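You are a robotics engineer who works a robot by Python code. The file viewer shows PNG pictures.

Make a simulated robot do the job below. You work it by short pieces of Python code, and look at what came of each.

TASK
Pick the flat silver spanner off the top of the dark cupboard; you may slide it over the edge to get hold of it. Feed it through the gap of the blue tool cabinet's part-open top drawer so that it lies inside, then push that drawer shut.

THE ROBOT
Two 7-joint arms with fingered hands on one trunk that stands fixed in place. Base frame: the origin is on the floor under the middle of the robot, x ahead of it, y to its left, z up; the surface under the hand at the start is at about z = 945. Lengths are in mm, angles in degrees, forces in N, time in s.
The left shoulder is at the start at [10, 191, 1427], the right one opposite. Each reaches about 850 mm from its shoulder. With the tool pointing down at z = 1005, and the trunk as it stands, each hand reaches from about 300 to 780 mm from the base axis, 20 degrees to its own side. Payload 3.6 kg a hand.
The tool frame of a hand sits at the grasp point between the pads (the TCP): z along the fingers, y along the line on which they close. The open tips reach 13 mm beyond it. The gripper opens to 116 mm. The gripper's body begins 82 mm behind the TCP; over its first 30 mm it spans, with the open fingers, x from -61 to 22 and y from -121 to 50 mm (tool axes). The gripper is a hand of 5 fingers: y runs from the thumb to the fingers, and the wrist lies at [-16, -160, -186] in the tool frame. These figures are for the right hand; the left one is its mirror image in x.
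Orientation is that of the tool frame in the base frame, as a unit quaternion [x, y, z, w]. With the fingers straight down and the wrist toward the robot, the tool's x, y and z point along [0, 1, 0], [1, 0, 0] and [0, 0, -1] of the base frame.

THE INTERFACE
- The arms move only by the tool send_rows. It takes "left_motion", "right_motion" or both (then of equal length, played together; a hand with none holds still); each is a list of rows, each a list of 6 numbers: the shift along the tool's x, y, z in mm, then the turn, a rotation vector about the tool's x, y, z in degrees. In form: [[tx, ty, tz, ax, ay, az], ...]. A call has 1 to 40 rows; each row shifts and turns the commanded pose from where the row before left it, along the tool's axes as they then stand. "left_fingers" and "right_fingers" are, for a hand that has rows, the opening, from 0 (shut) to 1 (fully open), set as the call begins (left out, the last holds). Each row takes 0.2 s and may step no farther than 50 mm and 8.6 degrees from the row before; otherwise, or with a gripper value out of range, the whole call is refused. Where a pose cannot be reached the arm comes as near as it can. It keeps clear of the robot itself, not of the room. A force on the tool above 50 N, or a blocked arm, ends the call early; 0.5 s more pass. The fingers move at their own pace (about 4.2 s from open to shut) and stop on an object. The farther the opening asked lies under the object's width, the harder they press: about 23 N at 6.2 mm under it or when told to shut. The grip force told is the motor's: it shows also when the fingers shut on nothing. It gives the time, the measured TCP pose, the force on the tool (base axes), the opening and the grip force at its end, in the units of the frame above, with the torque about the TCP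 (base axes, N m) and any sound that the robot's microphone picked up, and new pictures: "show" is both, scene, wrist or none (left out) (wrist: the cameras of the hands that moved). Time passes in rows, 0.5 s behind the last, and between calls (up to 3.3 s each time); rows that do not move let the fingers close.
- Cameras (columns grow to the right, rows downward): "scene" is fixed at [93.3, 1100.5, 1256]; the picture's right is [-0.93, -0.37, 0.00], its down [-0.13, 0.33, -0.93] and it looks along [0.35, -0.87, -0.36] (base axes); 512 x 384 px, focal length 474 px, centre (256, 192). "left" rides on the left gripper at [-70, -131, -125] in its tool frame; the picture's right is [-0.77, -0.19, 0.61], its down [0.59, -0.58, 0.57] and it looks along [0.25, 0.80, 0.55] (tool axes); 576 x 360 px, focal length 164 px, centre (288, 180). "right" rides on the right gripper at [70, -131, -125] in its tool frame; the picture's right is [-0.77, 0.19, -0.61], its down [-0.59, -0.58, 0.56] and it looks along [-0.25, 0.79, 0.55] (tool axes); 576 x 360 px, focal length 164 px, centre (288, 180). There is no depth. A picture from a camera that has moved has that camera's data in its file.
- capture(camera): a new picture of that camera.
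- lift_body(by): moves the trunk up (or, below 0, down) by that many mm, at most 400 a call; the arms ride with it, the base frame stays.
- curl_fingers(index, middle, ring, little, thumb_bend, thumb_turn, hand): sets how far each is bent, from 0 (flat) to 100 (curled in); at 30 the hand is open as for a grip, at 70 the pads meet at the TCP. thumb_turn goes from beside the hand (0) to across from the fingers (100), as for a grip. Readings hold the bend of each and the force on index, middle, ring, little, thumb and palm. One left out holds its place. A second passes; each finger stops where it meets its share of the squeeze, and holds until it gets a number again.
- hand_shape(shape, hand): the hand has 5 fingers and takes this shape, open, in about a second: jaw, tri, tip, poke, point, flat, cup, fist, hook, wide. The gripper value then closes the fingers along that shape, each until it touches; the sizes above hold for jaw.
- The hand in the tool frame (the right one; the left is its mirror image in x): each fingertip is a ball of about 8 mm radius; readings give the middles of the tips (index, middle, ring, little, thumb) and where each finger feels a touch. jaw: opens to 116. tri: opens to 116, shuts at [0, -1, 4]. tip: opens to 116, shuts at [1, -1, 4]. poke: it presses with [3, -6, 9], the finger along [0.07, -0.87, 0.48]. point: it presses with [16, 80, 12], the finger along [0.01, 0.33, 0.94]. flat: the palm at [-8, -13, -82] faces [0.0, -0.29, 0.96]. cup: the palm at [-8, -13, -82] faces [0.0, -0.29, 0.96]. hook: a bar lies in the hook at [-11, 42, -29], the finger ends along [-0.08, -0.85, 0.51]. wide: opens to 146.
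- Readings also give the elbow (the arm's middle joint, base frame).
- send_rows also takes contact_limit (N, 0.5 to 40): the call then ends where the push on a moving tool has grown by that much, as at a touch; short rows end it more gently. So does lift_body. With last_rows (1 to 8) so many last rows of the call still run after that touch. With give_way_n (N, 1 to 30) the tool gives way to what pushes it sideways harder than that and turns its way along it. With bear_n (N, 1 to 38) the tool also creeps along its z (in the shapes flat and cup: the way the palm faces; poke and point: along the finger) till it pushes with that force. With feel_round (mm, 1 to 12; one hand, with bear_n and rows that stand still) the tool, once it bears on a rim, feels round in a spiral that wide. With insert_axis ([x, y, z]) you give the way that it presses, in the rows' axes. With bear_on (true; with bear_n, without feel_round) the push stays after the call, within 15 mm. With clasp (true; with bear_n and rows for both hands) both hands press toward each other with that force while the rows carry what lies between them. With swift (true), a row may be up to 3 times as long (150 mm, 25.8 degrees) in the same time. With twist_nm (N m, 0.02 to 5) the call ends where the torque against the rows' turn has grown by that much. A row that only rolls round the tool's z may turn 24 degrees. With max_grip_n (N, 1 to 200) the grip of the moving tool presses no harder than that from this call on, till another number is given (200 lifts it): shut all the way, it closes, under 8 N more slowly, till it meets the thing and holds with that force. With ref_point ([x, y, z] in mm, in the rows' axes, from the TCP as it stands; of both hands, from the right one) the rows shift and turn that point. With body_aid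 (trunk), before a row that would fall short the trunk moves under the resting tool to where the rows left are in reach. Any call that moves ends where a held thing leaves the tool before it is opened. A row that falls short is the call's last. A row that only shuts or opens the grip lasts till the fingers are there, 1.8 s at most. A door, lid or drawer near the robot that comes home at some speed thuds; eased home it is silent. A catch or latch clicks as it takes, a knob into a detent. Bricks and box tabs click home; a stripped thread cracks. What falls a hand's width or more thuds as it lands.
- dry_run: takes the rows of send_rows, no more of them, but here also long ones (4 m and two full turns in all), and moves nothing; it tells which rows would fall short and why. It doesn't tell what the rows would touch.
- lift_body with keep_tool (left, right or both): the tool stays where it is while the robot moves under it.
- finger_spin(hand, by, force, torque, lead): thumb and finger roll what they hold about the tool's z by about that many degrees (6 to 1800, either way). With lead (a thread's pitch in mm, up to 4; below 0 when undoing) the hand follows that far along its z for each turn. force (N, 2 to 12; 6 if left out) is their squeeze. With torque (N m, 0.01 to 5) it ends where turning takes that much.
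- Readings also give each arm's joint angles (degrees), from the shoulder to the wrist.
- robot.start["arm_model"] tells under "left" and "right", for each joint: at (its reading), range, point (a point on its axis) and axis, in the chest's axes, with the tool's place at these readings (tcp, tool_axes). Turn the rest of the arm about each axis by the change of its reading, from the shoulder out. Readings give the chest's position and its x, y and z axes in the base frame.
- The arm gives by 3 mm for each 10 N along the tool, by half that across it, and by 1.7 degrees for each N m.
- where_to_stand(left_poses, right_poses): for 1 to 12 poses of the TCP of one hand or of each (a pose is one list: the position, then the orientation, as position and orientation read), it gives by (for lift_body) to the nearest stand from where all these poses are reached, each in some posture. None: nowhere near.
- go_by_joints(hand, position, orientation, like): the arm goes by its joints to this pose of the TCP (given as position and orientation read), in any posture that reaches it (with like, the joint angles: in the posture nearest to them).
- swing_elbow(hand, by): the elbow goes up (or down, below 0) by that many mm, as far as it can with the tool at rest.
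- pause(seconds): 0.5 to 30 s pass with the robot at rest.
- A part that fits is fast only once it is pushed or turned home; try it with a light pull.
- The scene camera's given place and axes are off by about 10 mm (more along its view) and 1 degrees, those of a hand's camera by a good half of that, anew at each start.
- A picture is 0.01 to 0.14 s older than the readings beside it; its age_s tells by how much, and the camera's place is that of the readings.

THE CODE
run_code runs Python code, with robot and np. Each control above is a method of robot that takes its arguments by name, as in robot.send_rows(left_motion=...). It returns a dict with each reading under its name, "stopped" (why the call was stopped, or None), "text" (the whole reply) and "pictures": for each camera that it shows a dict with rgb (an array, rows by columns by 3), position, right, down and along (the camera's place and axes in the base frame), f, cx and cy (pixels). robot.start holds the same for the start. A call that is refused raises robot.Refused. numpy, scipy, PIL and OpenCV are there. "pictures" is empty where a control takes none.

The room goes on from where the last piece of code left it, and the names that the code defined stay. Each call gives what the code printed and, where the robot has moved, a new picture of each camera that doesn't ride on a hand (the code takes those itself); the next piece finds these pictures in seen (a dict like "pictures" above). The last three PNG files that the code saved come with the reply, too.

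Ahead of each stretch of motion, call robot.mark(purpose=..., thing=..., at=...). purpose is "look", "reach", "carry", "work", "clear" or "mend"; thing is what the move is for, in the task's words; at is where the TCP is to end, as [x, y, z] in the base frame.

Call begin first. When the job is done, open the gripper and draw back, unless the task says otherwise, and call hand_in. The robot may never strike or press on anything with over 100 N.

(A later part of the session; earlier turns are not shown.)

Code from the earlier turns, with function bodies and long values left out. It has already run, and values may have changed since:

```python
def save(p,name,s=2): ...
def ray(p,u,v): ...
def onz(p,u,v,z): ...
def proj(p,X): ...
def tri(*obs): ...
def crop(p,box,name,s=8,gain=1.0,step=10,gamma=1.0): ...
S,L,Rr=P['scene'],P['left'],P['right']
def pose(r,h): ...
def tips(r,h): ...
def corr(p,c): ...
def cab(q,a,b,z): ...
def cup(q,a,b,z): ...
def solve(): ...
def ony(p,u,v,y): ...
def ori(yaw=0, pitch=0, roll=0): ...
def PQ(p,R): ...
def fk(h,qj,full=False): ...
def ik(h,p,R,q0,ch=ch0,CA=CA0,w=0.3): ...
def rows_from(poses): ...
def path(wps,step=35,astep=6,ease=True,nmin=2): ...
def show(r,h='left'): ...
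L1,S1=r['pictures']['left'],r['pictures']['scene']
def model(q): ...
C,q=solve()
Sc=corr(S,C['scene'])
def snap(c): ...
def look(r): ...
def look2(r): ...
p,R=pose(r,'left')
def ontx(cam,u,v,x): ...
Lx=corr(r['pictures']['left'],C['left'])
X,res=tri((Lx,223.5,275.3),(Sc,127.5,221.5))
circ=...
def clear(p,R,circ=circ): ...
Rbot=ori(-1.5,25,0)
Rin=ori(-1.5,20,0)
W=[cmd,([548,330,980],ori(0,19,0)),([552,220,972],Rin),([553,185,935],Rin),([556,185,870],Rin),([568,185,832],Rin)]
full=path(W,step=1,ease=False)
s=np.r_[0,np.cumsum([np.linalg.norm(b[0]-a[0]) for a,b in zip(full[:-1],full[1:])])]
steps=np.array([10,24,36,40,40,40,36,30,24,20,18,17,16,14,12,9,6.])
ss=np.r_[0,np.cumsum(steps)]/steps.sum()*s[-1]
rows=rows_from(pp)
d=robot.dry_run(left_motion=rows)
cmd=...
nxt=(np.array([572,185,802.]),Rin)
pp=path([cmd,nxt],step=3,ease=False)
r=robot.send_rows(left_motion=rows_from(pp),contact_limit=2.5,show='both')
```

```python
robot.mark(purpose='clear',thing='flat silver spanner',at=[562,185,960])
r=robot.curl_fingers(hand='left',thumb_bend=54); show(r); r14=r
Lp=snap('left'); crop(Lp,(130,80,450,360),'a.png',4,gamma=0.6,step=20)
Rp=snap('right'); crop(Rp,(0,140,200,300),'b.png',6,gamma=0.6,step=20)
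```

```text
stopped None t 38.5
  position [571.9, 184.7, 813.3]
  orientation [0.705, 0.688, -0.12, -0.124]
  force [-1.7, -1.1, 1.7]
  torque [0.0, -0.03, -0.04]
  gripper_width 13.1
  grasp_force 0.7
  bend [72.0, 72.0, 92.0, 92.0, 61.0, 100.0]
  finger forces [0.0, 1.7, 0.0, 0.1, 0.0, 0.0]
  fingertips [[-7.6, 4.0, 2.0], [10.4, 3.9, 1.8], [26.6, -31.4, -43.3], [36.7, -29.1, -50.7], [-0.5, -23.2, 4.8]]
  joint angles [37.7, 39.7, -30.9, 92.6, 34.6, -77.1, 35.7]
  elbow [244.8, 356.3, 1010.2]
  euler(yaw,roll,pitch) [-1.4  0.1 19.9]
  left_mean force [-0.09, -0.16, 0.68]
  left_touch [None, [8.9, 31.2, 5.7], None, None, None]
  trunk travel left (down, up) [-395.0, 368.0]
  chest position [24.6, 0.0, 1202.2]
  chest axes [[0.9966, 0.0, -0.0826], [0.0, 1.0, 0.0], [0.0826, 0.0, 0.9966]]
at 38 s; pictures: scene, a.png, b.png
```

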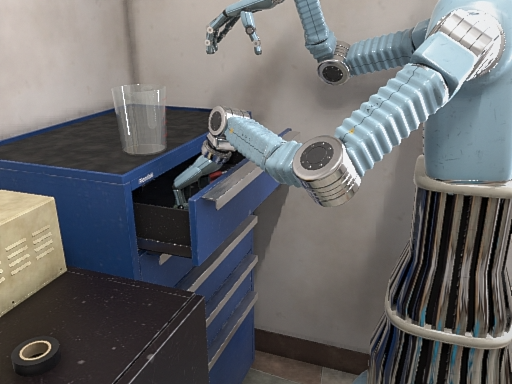

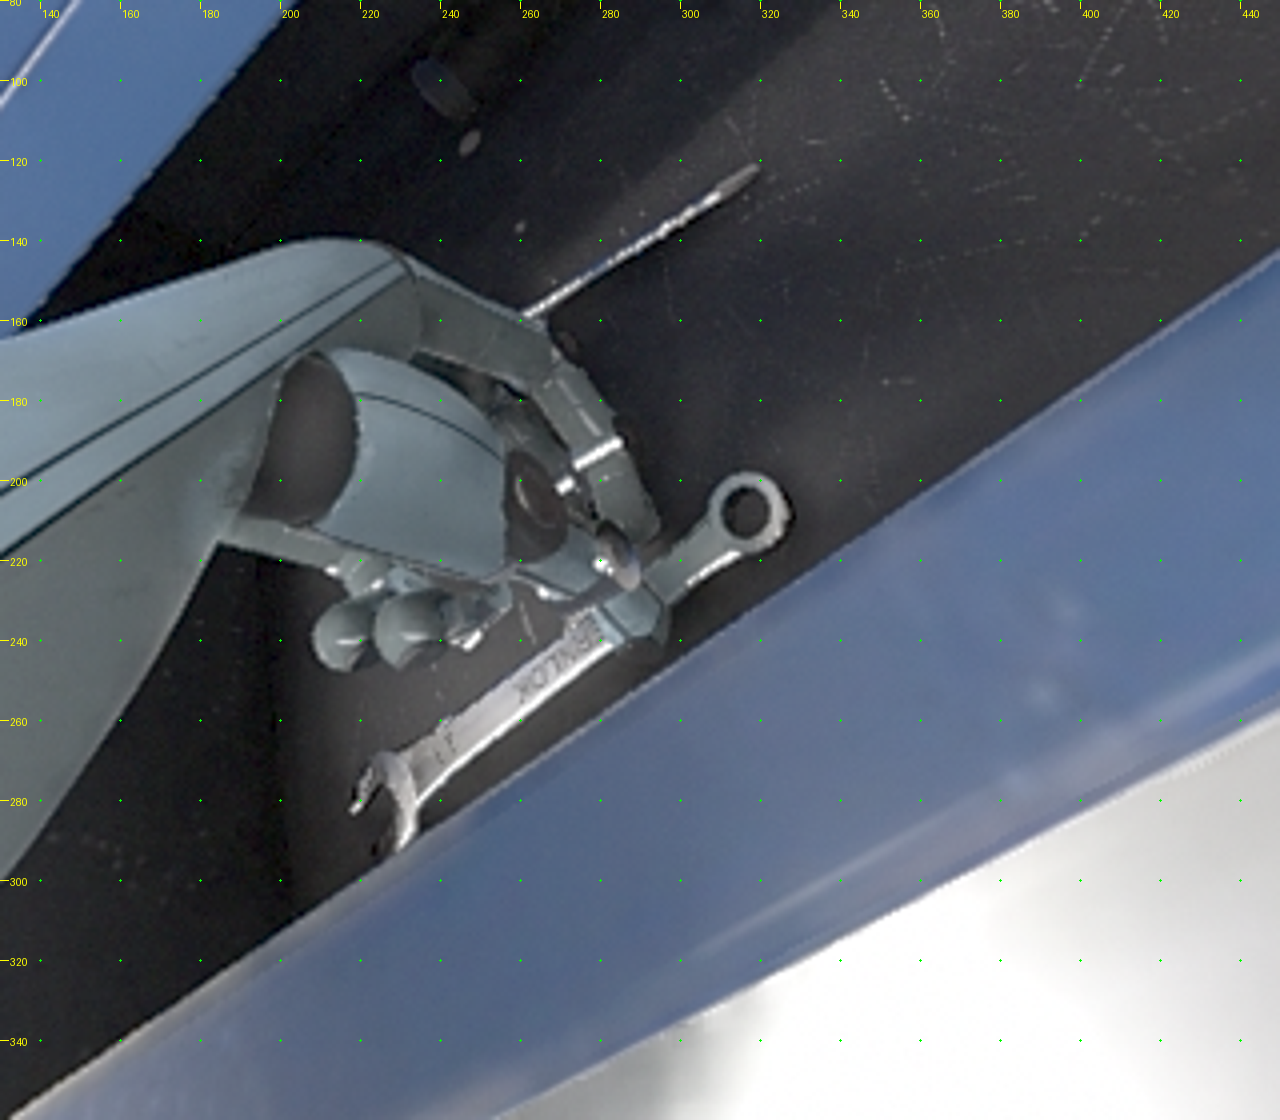

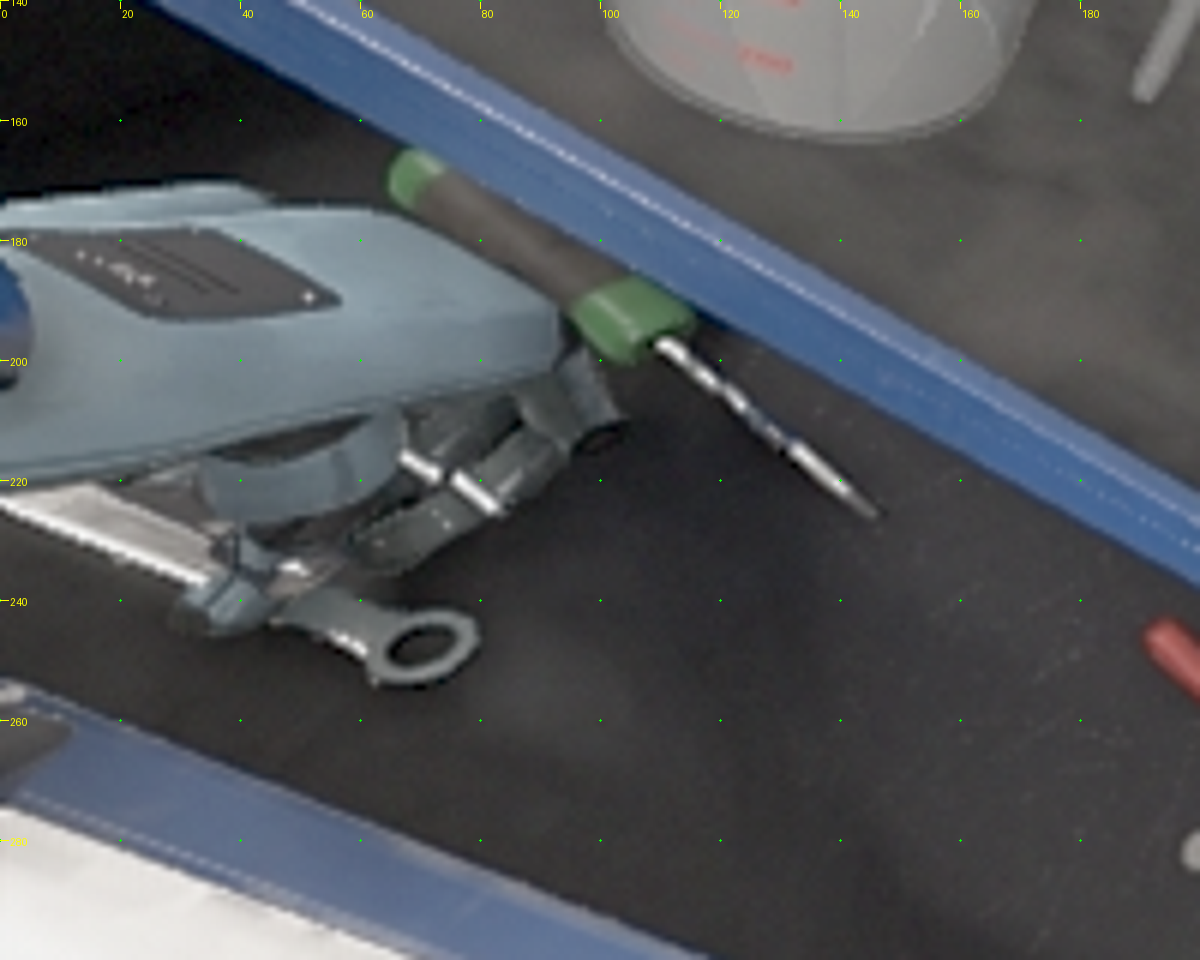

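```python
Lx=corr(Lp,C['left']); print('ring',tri((Lx,317.5,207.5),(corr(Rp,C['right']),70.5,247.5)))
circ2=dict(circ); circ2.update(ttip=(-32,4.5,11))
cmd=(np.array([571.7,185,813.5]),Rin)
Rp_=ori(0,16,0)
W=[cmd,([567,185,835],Rin),([560,185,868],ori(-1,18,0)),([560,185,925],Rp_),([545,177,962],Rp_),([455,140,972],Rp_),([392,102,958],Rp_),([376,84,905],Rp_),([384,80,858],Rp_)]
pp=path(W,step=20,ease=False)
for a,b in pp: print(a,clear(a,b,circ2))
print(robot.dry_run(left_motion=rows_from(path(W+[([545,80,858],Rp_)],step=30,ease=False)))['text'])
```

```text
ring (array([554.6, 145.3, 814.8]), array([2., 2.]))
[571.7 185.  813.5] {'front': ('u1', 16.7), 'cab': ('MCP', 27.7), 'floor': ('DIP', -0.7)}
[567.5 185.  832.7] {'front': ('ttip', 20.9), 'cab': ('MCP', 13.1), 'floor': ('DIP', 18.5)}
[562.5 185.  851.9] {'front': ('ttip', 15.8), 'cab': ('MCP', 10.6), 'floor': ('DIP', 38.0)}
[560.  185.  871.2] {'front': ('ttip', 13.2), 'cab': ('MCP', 14.6), 'floor': ('DIP', 57.8)}
[560. 185. 891.] {'front': ('ttip', 13.1), 'cab': ('MCP', 15.6), 'floor': ('DIP', 77.9)}
[560.  185.  910.9] {'front': ('ttip', 13.0), 'cab': ('PIP', 8.4), 'floor': ('DIP', 98.0)}
[559.6 184.8 930.2] {'front': ('ttip', 13.3), 'cab': ('PIP', 8.9), 'floor': ('DIP', 117.5)}
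[553.  181.2 951.8] {'front': ('ttip', 21.2), 'cab': ('PIP', 15.6), 'floor': ('DIP', 139.1)}
[543.  176.1 962.8] {'front': ('ttip', 27.9), 'cab': ('PIP', 27.8), 'floor': ('DIP', 150.1)}
[529.1 170.2 966.2] {'front': ('ttip', 30.7), 'cab': ('PIP', 42.1), 'floor': ('DIP', 153.6)}
[510.7 163.1 968.9] {'front': ('tip', 30.2), 'cab': ('PIP', 60.5), 'floor': ('DIP', 156.2)}
[490.2 155.2 970.7] {'front': ('DIP', 29.9), 'cab': ('PIP', 80.8), 'floor': ('DIP', 158.0)}
[469.7 146.8 971.8] {'front': ('DIP', 30.1), 'cab': ('PIP', 101.0), 'floor': ('DIP', 159.1)}
[451.3 138.1 971.9] {'front': ('DIP', 30.3), 'cab': ('PIP', 119.1), 'floor': ('DIP', 159.3)}
[432.4 128.1 970.3] {'front': ('DIP', 28.6), 'cab': ('PIP', 137.6), 'floor': ('DIP', 157.6)}
[413.6 117.2 966.7] {'front': ('DIP', 29.6), 'cab': ('PIP', 155.8), 'floor': ('DIP', 154.0)}
[398.2 107.  961.6] {'front': ('DIP', 35.3), 'cab': ('PIP', 170.7), 'floor': ('DIP', 148.9)}
[388.8  99.  954.4] {'front': ('PIP', 38.2), 'cab': ('PIP', 179.8), 'floor': ('DIP', 141.7)}
[381.6  91.7 937.8] {'front': ('PIP', 26.9), 'cab': ('PIP', 187.0), 'floor': ('DIP', 125.1)}
[376.8  86.  916.4] {'front': ('PIP', 18.7), 'cab': ('PIP', 191.7), 'floor': ('DIP', 103.7)}
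[376.2  82.9 896.9] {'front': ('PIP', 18.3), 'cab': ('PIP', 192.8), 'floor': ('DIP', 84.2)}
[378.6  80.9 877.7] {'front': ('PIP', 16.0), 'cab': ('PIP', 192.7), 'floor': ('DIP', 65.0)}
[384.  80. 858.] {'front': ('PIP', 10.5), 'cab': ('PIP', 191.6), 'floor': ('DIP', 45.3)}
every row is in reach
left fingertips at the last pose, as now bent (base frame): [[549.0, 72.0, 856.0], [549.0, 90.0, 857.0], [527.0, 106.0, 909.0], [531.0, 117.0, 916.0], [522.0, 79.0, 861.0]]
at 38 s; pictures: scene
```

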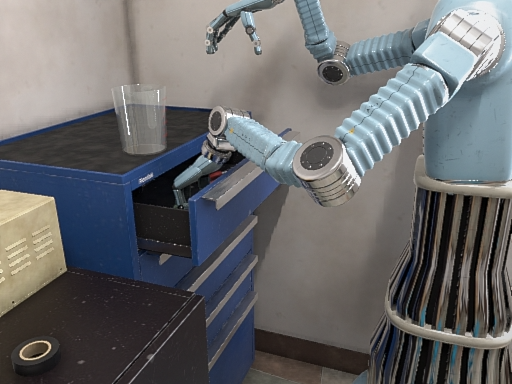

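```python
def timed(W,steps):
    full=path(W,step=0.5,ease=False)
    s=np.r_[0,np.cumsum([np.linalg.norm(b[0]-a[0]) for a,b in zip(full[:-1],full[1:])])]
    steps=np.array(steps,float); ss=np.r_[0,np.cumsum(steps)]/steps.sum()*s[-1]
    return [full[min(len(full)-1,int(np.searchsorted(s,a-1e-6)))] for a in ss]
W=[cmd,([566,185,835],Rin),([558.5,185,868],ori(-1,18,0)),([557.5,185,925],Rp_),([543,177,962],Rp_),([455,140,970],Rp_),([392,102,956],Rp_),([376,84,905],Rp_),([386,80,858],Rp_)]
pp=timed(W,[8,15,20,22,24,26,28,32,36,38,38,36,34,30,26,20,14,8])
robot.mark(purpose='reach',thing="tool cabinet's top drawer",at=[386,80,858])
r=robot.send_rows(left_motion=rows_from(pp),show='both'); cmd=pp[-1]; show(r); r15=r
Rq=snap('right'); crop(Rq,(0,40,330,360),'a.png',4,gamma=0.7,step=20)
save(r['pictures']['left'],'b.png',2)
crop(r['pictures']['scene'],(150,60,350,260),'c.png',6,gamma=0.8)
```

```text
stopped None t 41.6
  position [388.8, 98.9, 949.1]
  orientation [0.699, 0.702, -0.098, -0.097]
  force [0.6, 0.5, 0.3]
  torque [-0.01, 0.0, 0.01]
  gripper_width 20.7
  grasp_force 0.1
  bend [72.0, 72.0, 92.0, 92.0, 52.0, 100.0]
  finger forces [0.1, 0.0, 0.0, 0.0, 0.0, 0.0]
  fingertips [[-8.0, 2.8, 2.1], [11.6, 2.9, 1.7], [26.6, -31.4, -43.3], [36.7, -29.1, -50.7], [-0.2, -31.6, 4.3]]
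  joint angles [41.8, 43.5, -37.0, 144.0, 37.2, -115.0, 72.3]
  elbow [254.6, 370.2, 1036.4]
  euler(yaw,roll,pitch) [ 0.3 -0.  15.8]
  left hand out of reach, approached as far as the arm can row 13 (row 13: joint 4, 6 at its end (1 is at the shoulder); short by 8.0 mm and 0.0 degrees)
  left joints allow a turn about the tool's z of [220.0, 0.0]
  trunk travel left (down, up) [-395.0, 368.0]
  chest position [24.7, 0.2, 1202.2]
  chest axes [[0.9966, -0.0001, -0.0827], [0.0, 1.0, -0.0002], [0.0827, 0.0002, 0.9966]]
at 42 s; pictures: scene, a.png, b.png, c.png
```

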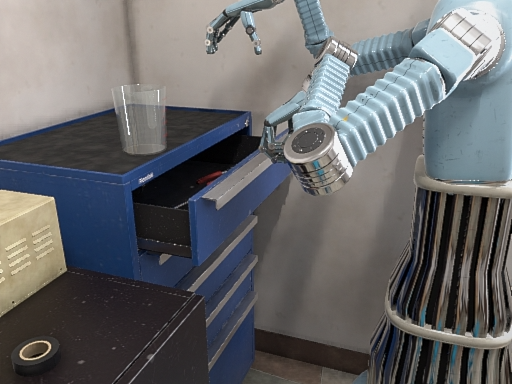

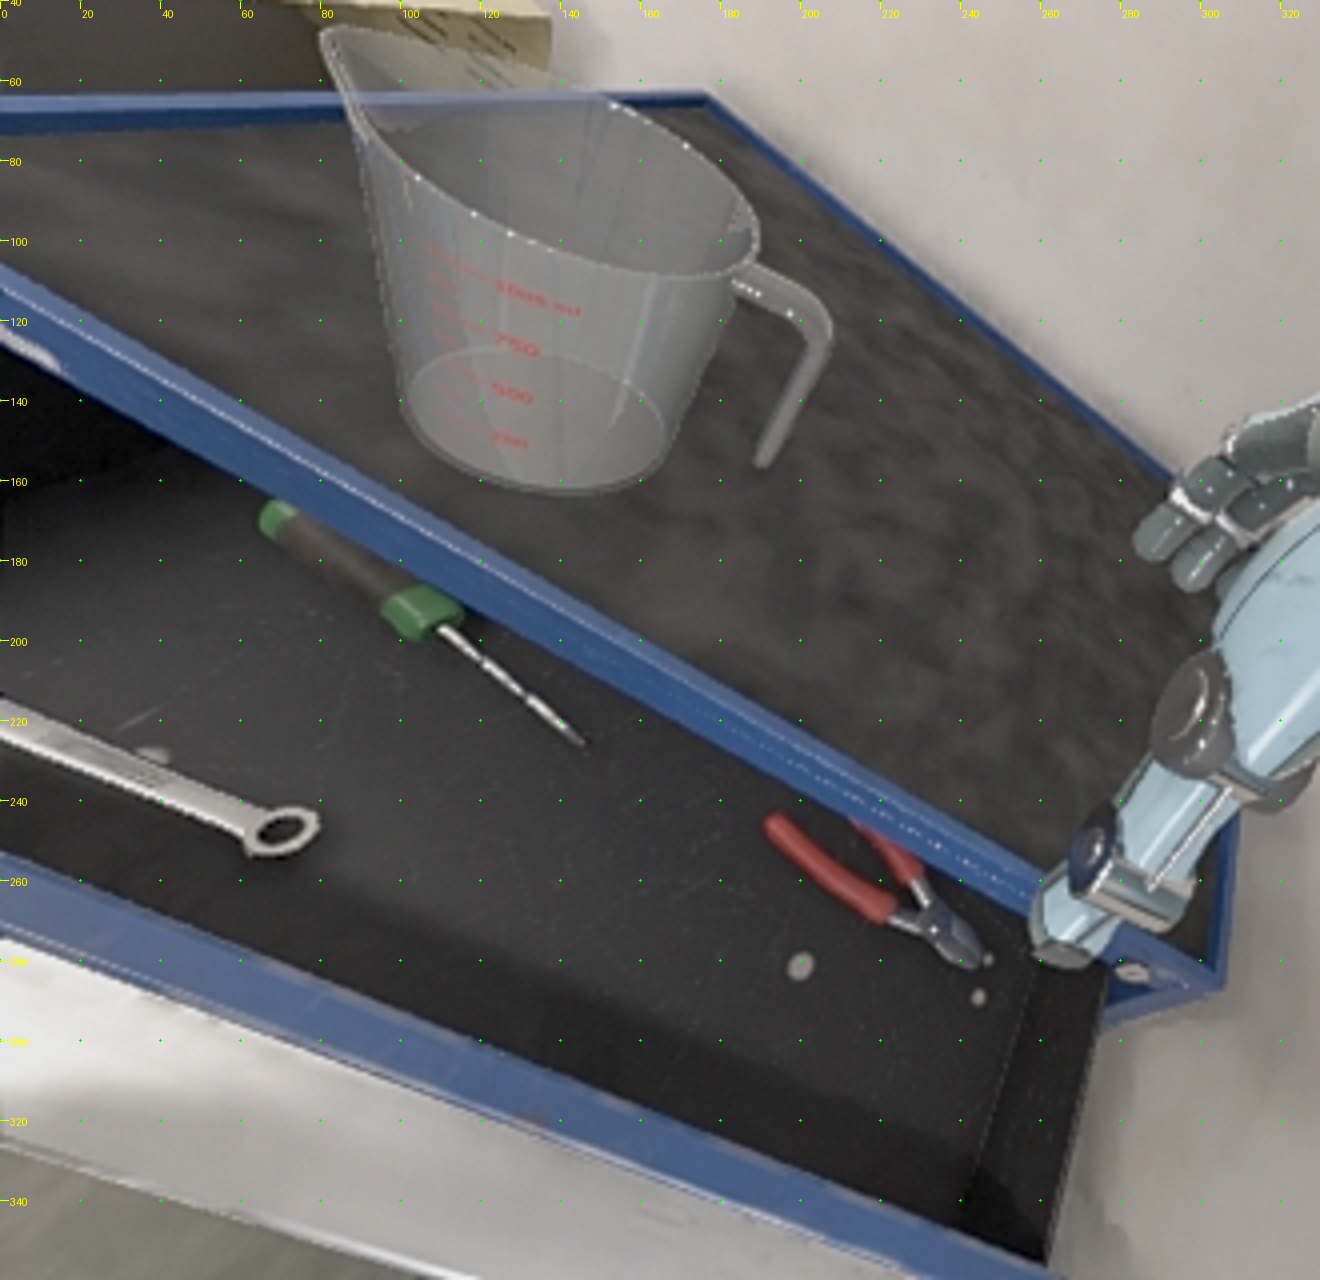

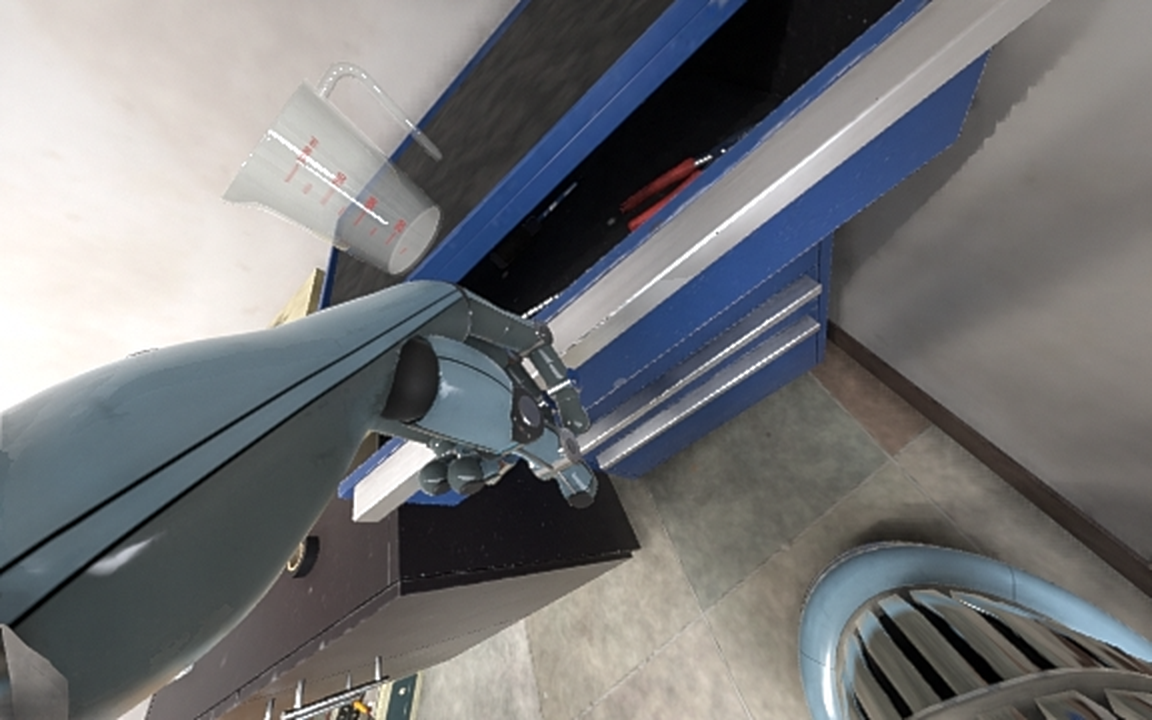

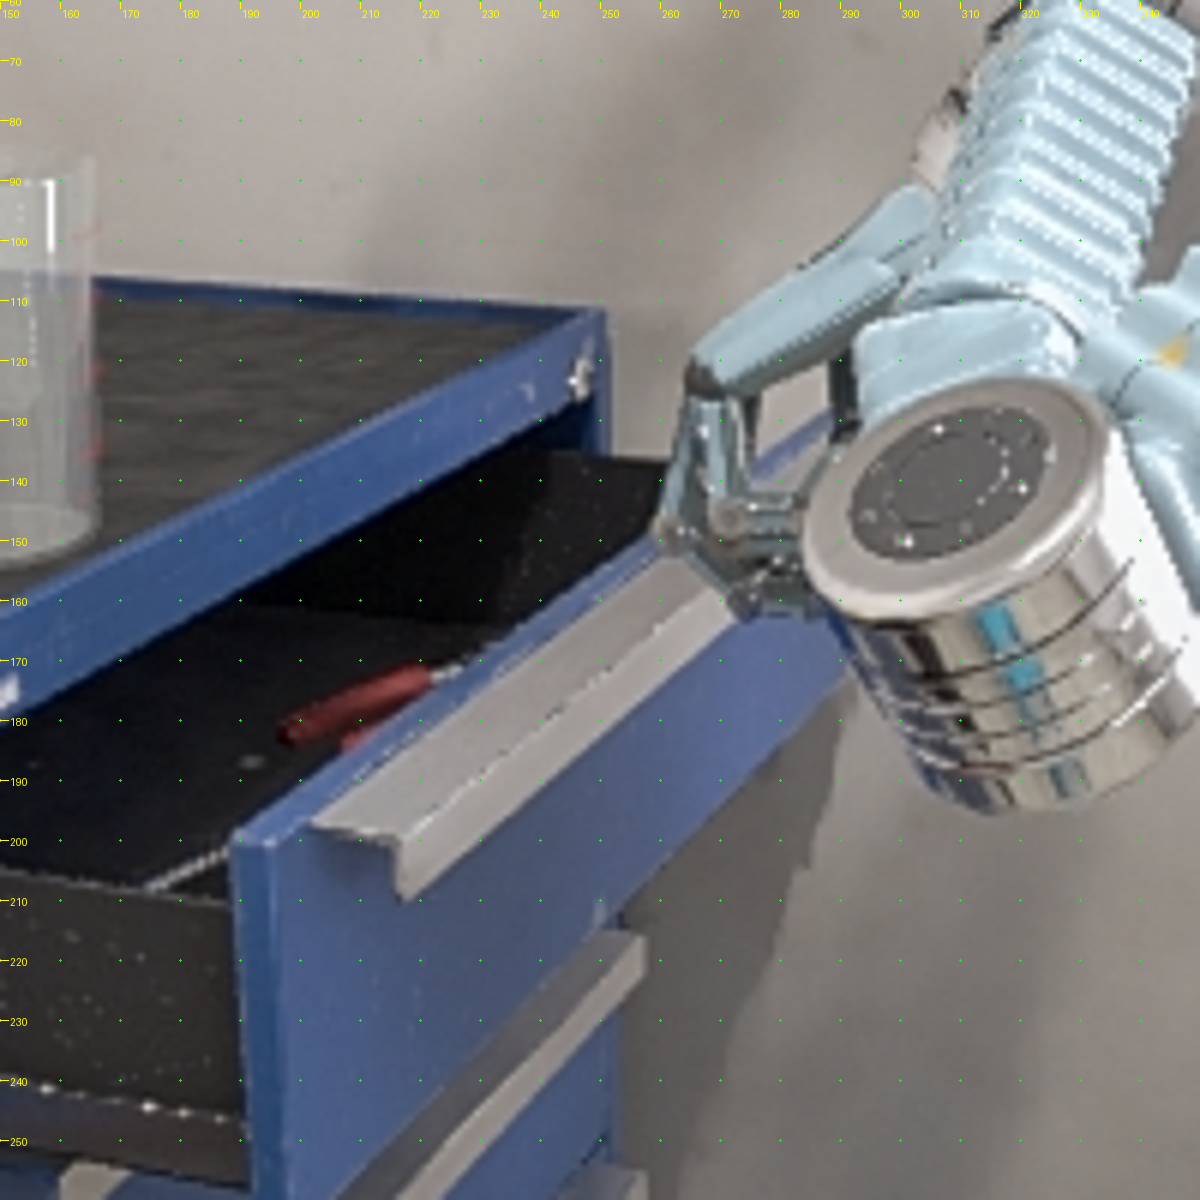

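```python
cmd=pose(r,'left')
W=[cmd,([383,99,915],Rp_),([384,99,880],Rp_),([391,99,858],Rp_)]
pp=timed(W,[10,20,24,20,14,8])
rows=rows_from(pp)
d=robot.dry_run(left_motion=rows+rows_from(path([pp[-1],([545,99,858],Rp_)],step=15,ease=False))); print(d['text'])
if d['text'].startswith('every'):
    r=robot.send_rows(left_motion=rows,show='both'); cmd=pp[-1]; show(r)
    crop(r['pictures']['left'],(170,90,400,290),'b.png',5,gamma=0.8)
    crop(r['pictures']['scene'],(150,60,350,260),'c.png',6,gamma=0.8)
```

```text
every row is in reach
left fingertips at the last pose, as now bent (base frame): [[552.0, 91.0, 856.0], [552.0, 110.0, 857.0], [532.0, 124.0, 909.0], [536.0, 135.0, 916.0], [517.0, 99.0, 863.0]]
stopped None t 43.2
  position [394.5, 99.1, 858.3]
  orientation [0.701, 0.699, -0.097, -0.099]
  force [-3.5, 2.0, -0.7]
  torque [-0.06, -0.07, 0.08]
  gripper_width 20.7
  grasp_force 1.2
  bend [72.0, 72.0, 92.0, 92.0, 52.0, 100.0]
  finger forces [0.0, 2.9, 0.0, 0.0, 0.0, 0.0]
  fingertips [[-8.0, 2.8, 2.1], [10.3, 1.0, 1.8], [26.6, -31.4, -43.3], [36.7, -29.1, -50.7], [-0.2, -31.6, 4.3]]
  joint angles [34.2, 46.8, -49.3, 136.9, 23.7, -98.4, 71.8]
  elbow [215.6, 387.8, 1016.2]
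  euler(yaw,roll,pitch) [-0.2  0.1 15.9]
  left_touch [None, [8.3, 45.9, -61.0], None, None, None]
  left joints allow a turn about the tool's z of [200.0, -20.0]
  trunk travel left (down, up) [-395.0, 368.0]
  chest position [24.6, 0.3, 1201.8]
  chest axes [[0.9966, 0.0002, -0.0829], [-0.0003, 1.0, -0.0003], [0.0829, 0.0003, 0.9966]]
at 43 s; pictures: scene, b.png, c.png
```

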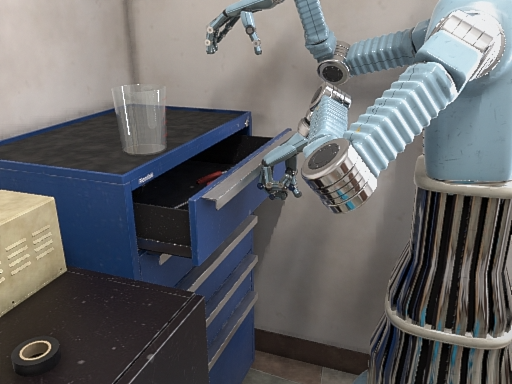

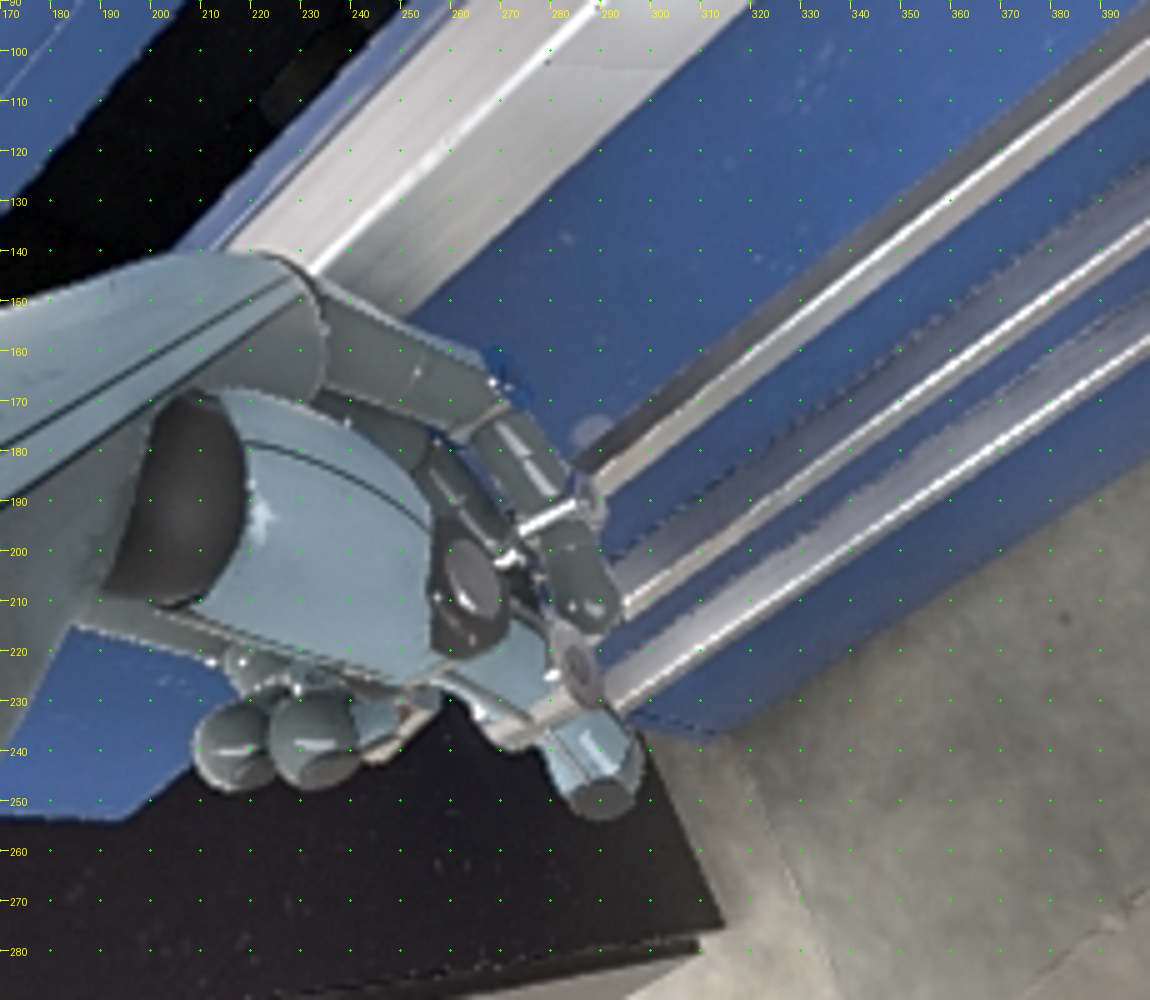

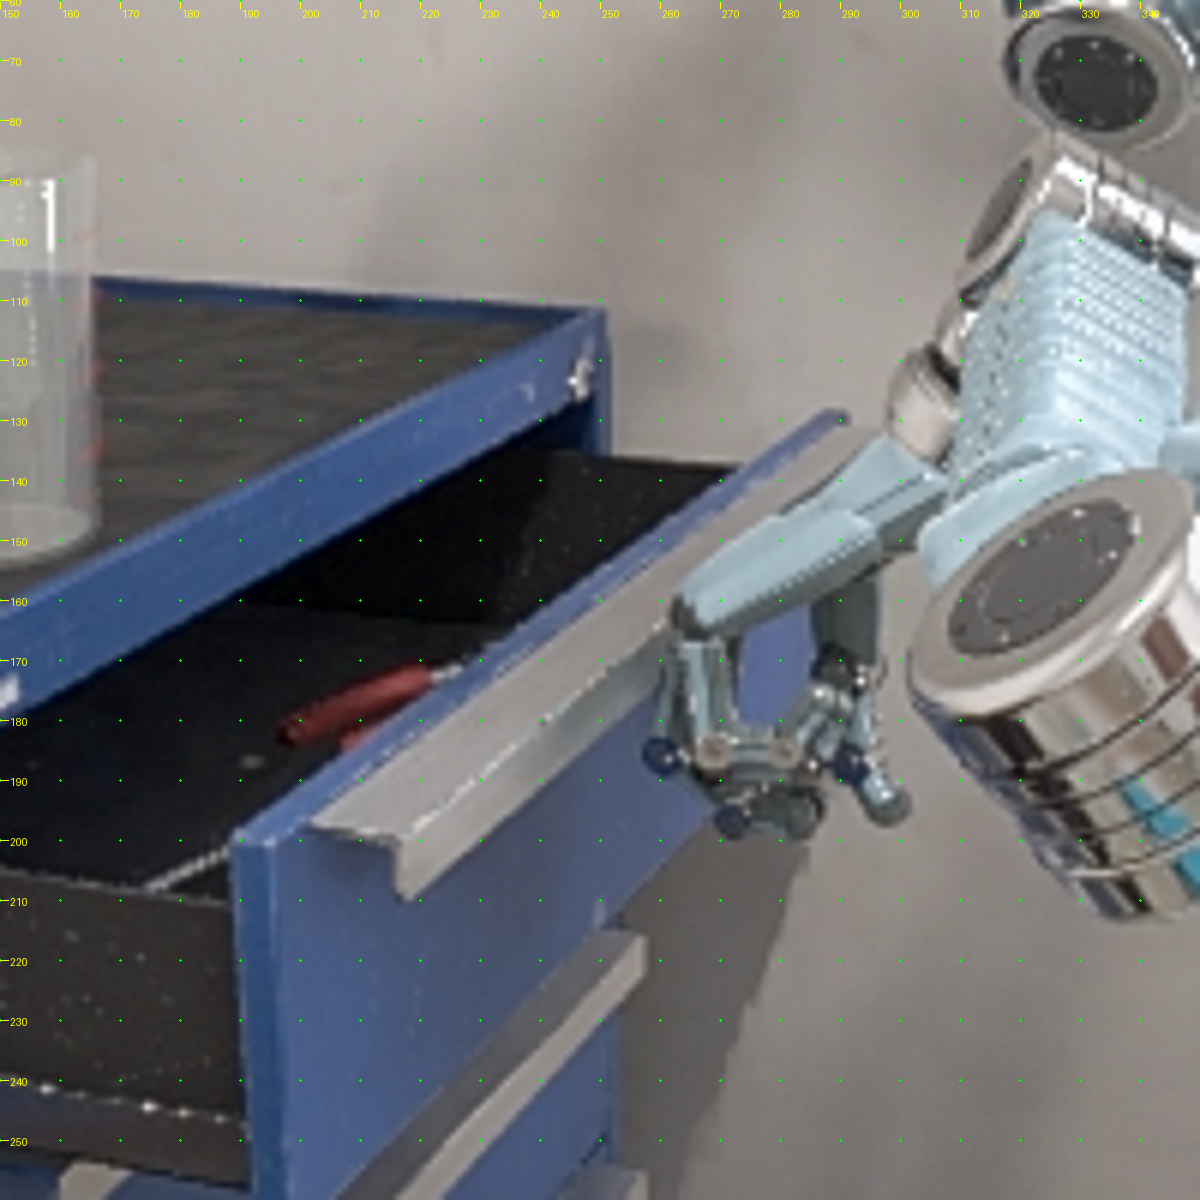

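```python
robot.mark(purpose='work',thing="tool cabinet's top drawer",at=[536,99,858])
nxt=(np.array([511,99,858.]),Rp_)
pp=timed([cmd,nxt],[4,8,11,12,12,12,12,12,12,11,8,6])
r=robot.send_rows(left_motion=rows_from(pp),show='both'); cmd=pp[-1]; show(r)
crop(r['pictures']['scene'],(110,80,310,280),'c.png',6,gamma=0.8)
crop(snap('right'),(0,40,330,360),'a.png',4,gamma=0.7,step=20)
```

```text
stopped None t 46.1
  position [512.1, 94.5, 857.8]
  orientation [0.702, 0.698, -0.099, -0.102]
  force [-4.0, -0.5, -2.9]
  torque [-0.03, -0.05, -0.02]
  gripper_width 20.3
  grasp_force 2.3
  bend [72.0, 71.0, 92.0, 92.0, 51.0, 100.0]
  finger forces [0.0, 4.0, 0.1, 0.0, 0.0, 0.0]
  fingertips [[-8.0, 2.8, 2.1], [10.7, 5.9, 2.0], [26.6, -31.4, -43.3], [36.7, -29.1, -50.7], [-0.6, -31.0, 5.6]]
  joint angles [44.2, 42.4, -46.1, 112.8, 30.9, -87.3, 61.2]
  elbow [259.2, 358.2, 1036.2]
  euler(yaw,roll,pitch) [-0.4  0.2 16.3]
  left_touch [None, [11.4, 44.3, -61.9], None, None, None]
  left joints allow a turn about the tool's z of [100.0, -100.0]
  trunk travel left (down, up) [-395.0, 368.0]
  chest position [24.6, -0.1, 1202.2]
  chest axes [[0.9966, -0.0003, -0.0826], [0.0003, 1.0, 0.0001], [0.0826, -0.0001, 0.9966]]
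at 46 s; pictures: scene, c.png, a.png
```

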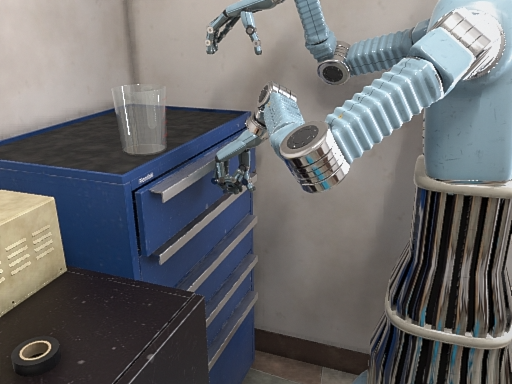

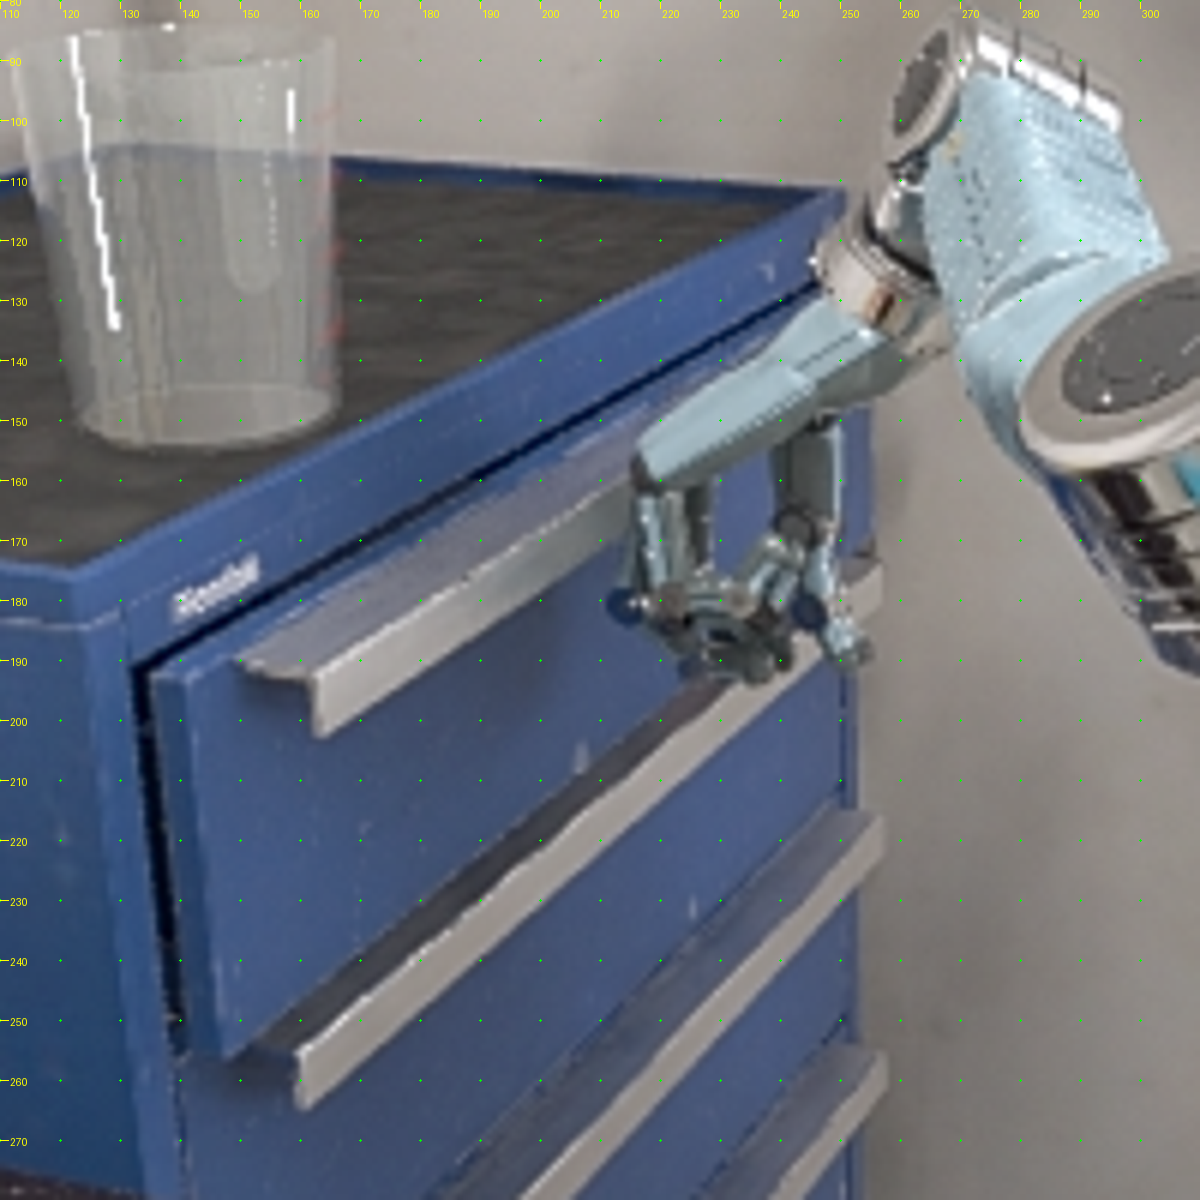

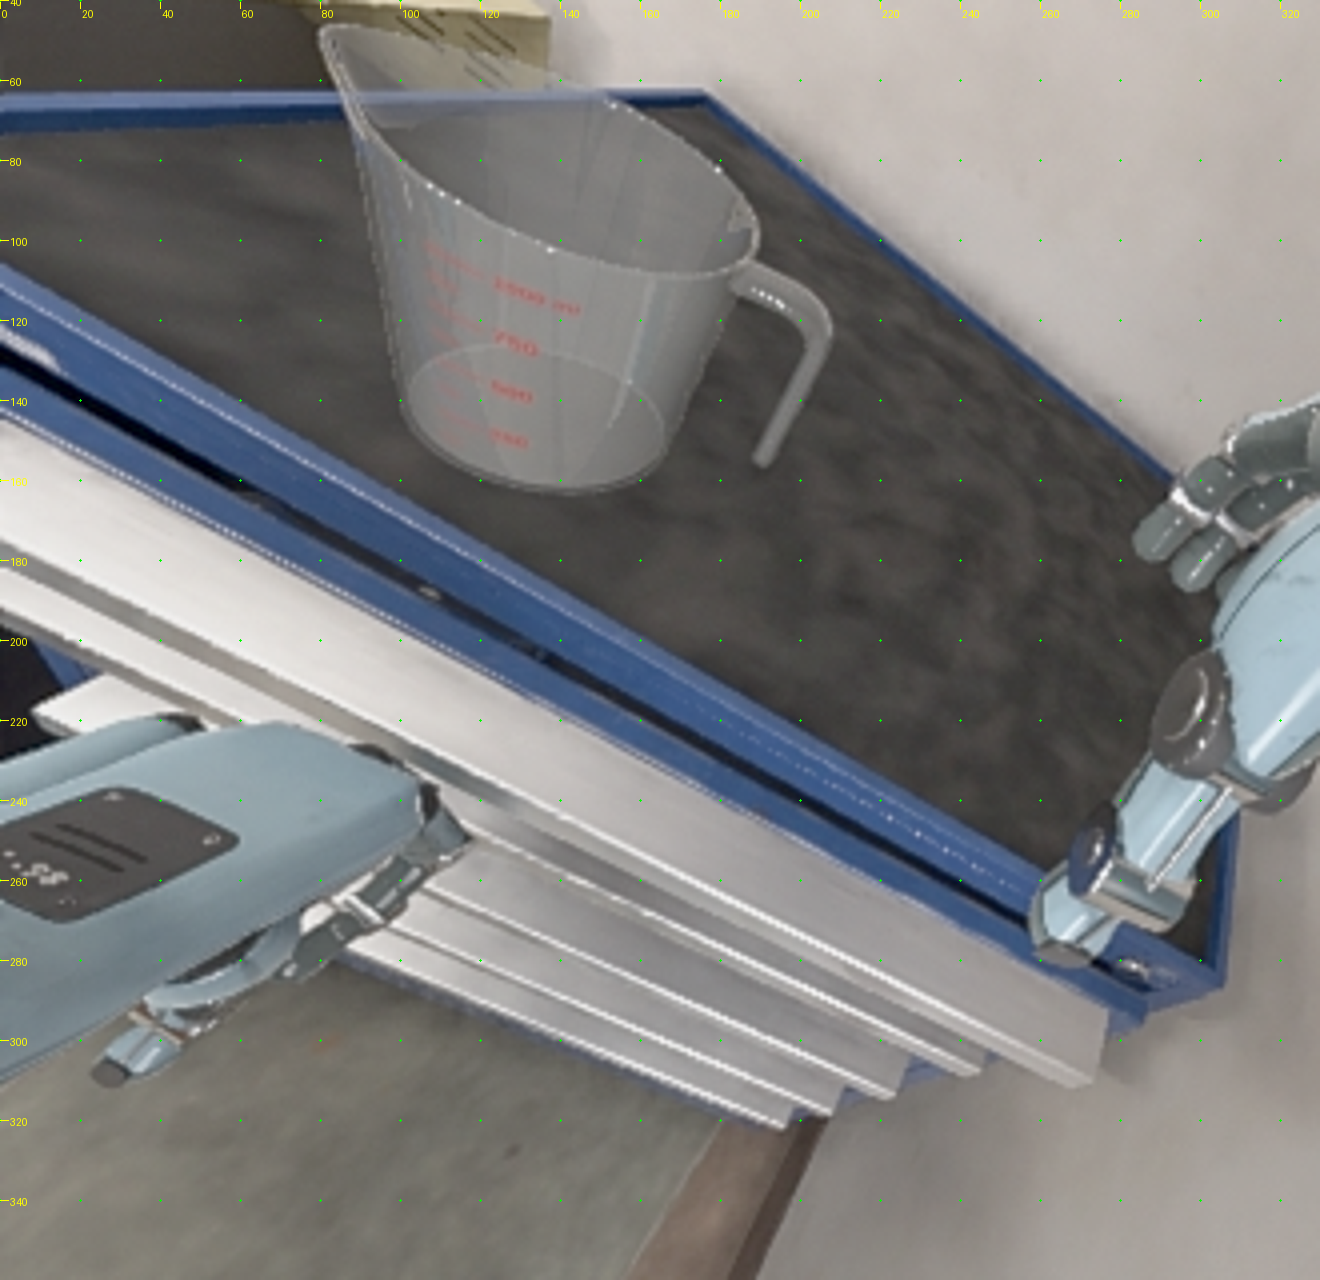

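```python
nxt=(np.array([547,99,858.]),Rp_)
pp=path([cmd,nxt],step=4,ease=False)
r=robot.send_rows(left_motion=rows_from(pp),contact_limit=16,show='both'); show(r); r16=r
crop(r['pictures']['scene'],(110,80,310,280),'c.png',6,gamma=0.8)
crop(snap('right'),(0,40,330,360),'a.png',4,gamma=0.7,step=20)
```

```text
stopped stopped in row 9 (left hand): the force on the tool changed by as much as was asked; the commanded pose now lies on the row's line, as far along as the tool got t 48.3
  position [534.6, 97.4, 855.1]
  orientation [0.701, 0.7, -0.096, -0.096]
  force [-13.4, 0.2, -1.7]
  torque [0.0, -0.54, 0.07]
  gripper_width 15.6
  grasp_force 6.0
  bend [72.0, 72.0, 92.0, 92.0, 55.0, 100.0]
  finger forces [0.0, 12.2, 0.0, 0.0, 0.1, 0.1]
  fingertips [[-8.0, 2.8, 2.1], [9.5, 4.4, 1.1], [26.6, -31.4, -43.3], [36.7, -29.1, -50.7], [-0.4, -26.7, 4.5]]
  joint angles [45.5, 41.2, -45.8, 108.0, 30.8, -84.8, 59.1]
  elbow [269.8, 350.9, 1035.2]
  euler(yaw,roll,pitch) [-0.1 -0.  15.6]
  left_touch [None, [10.0, 44.8, -62.2], None, None, None]
  left joints allow a turn about the tool's z of [90.0, -90.0]
  trunk travel left (down, up) [-395.0, 368.0]
  chest position [25.0, -0.9, 1201.5]
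  chest axes [[0.9967, -0.0002, -0.0815], [0.0002, 1.0, 0.0], [0.0815, 0.0, 0.9967]]
  heard click
  stopped in row 9 (left hand) the force on the tool changed by as much as was asked; the commanded pose now lies on the row's line, as far along as the tool got
at 48 s; pictures: scene, c.png, a.png
```

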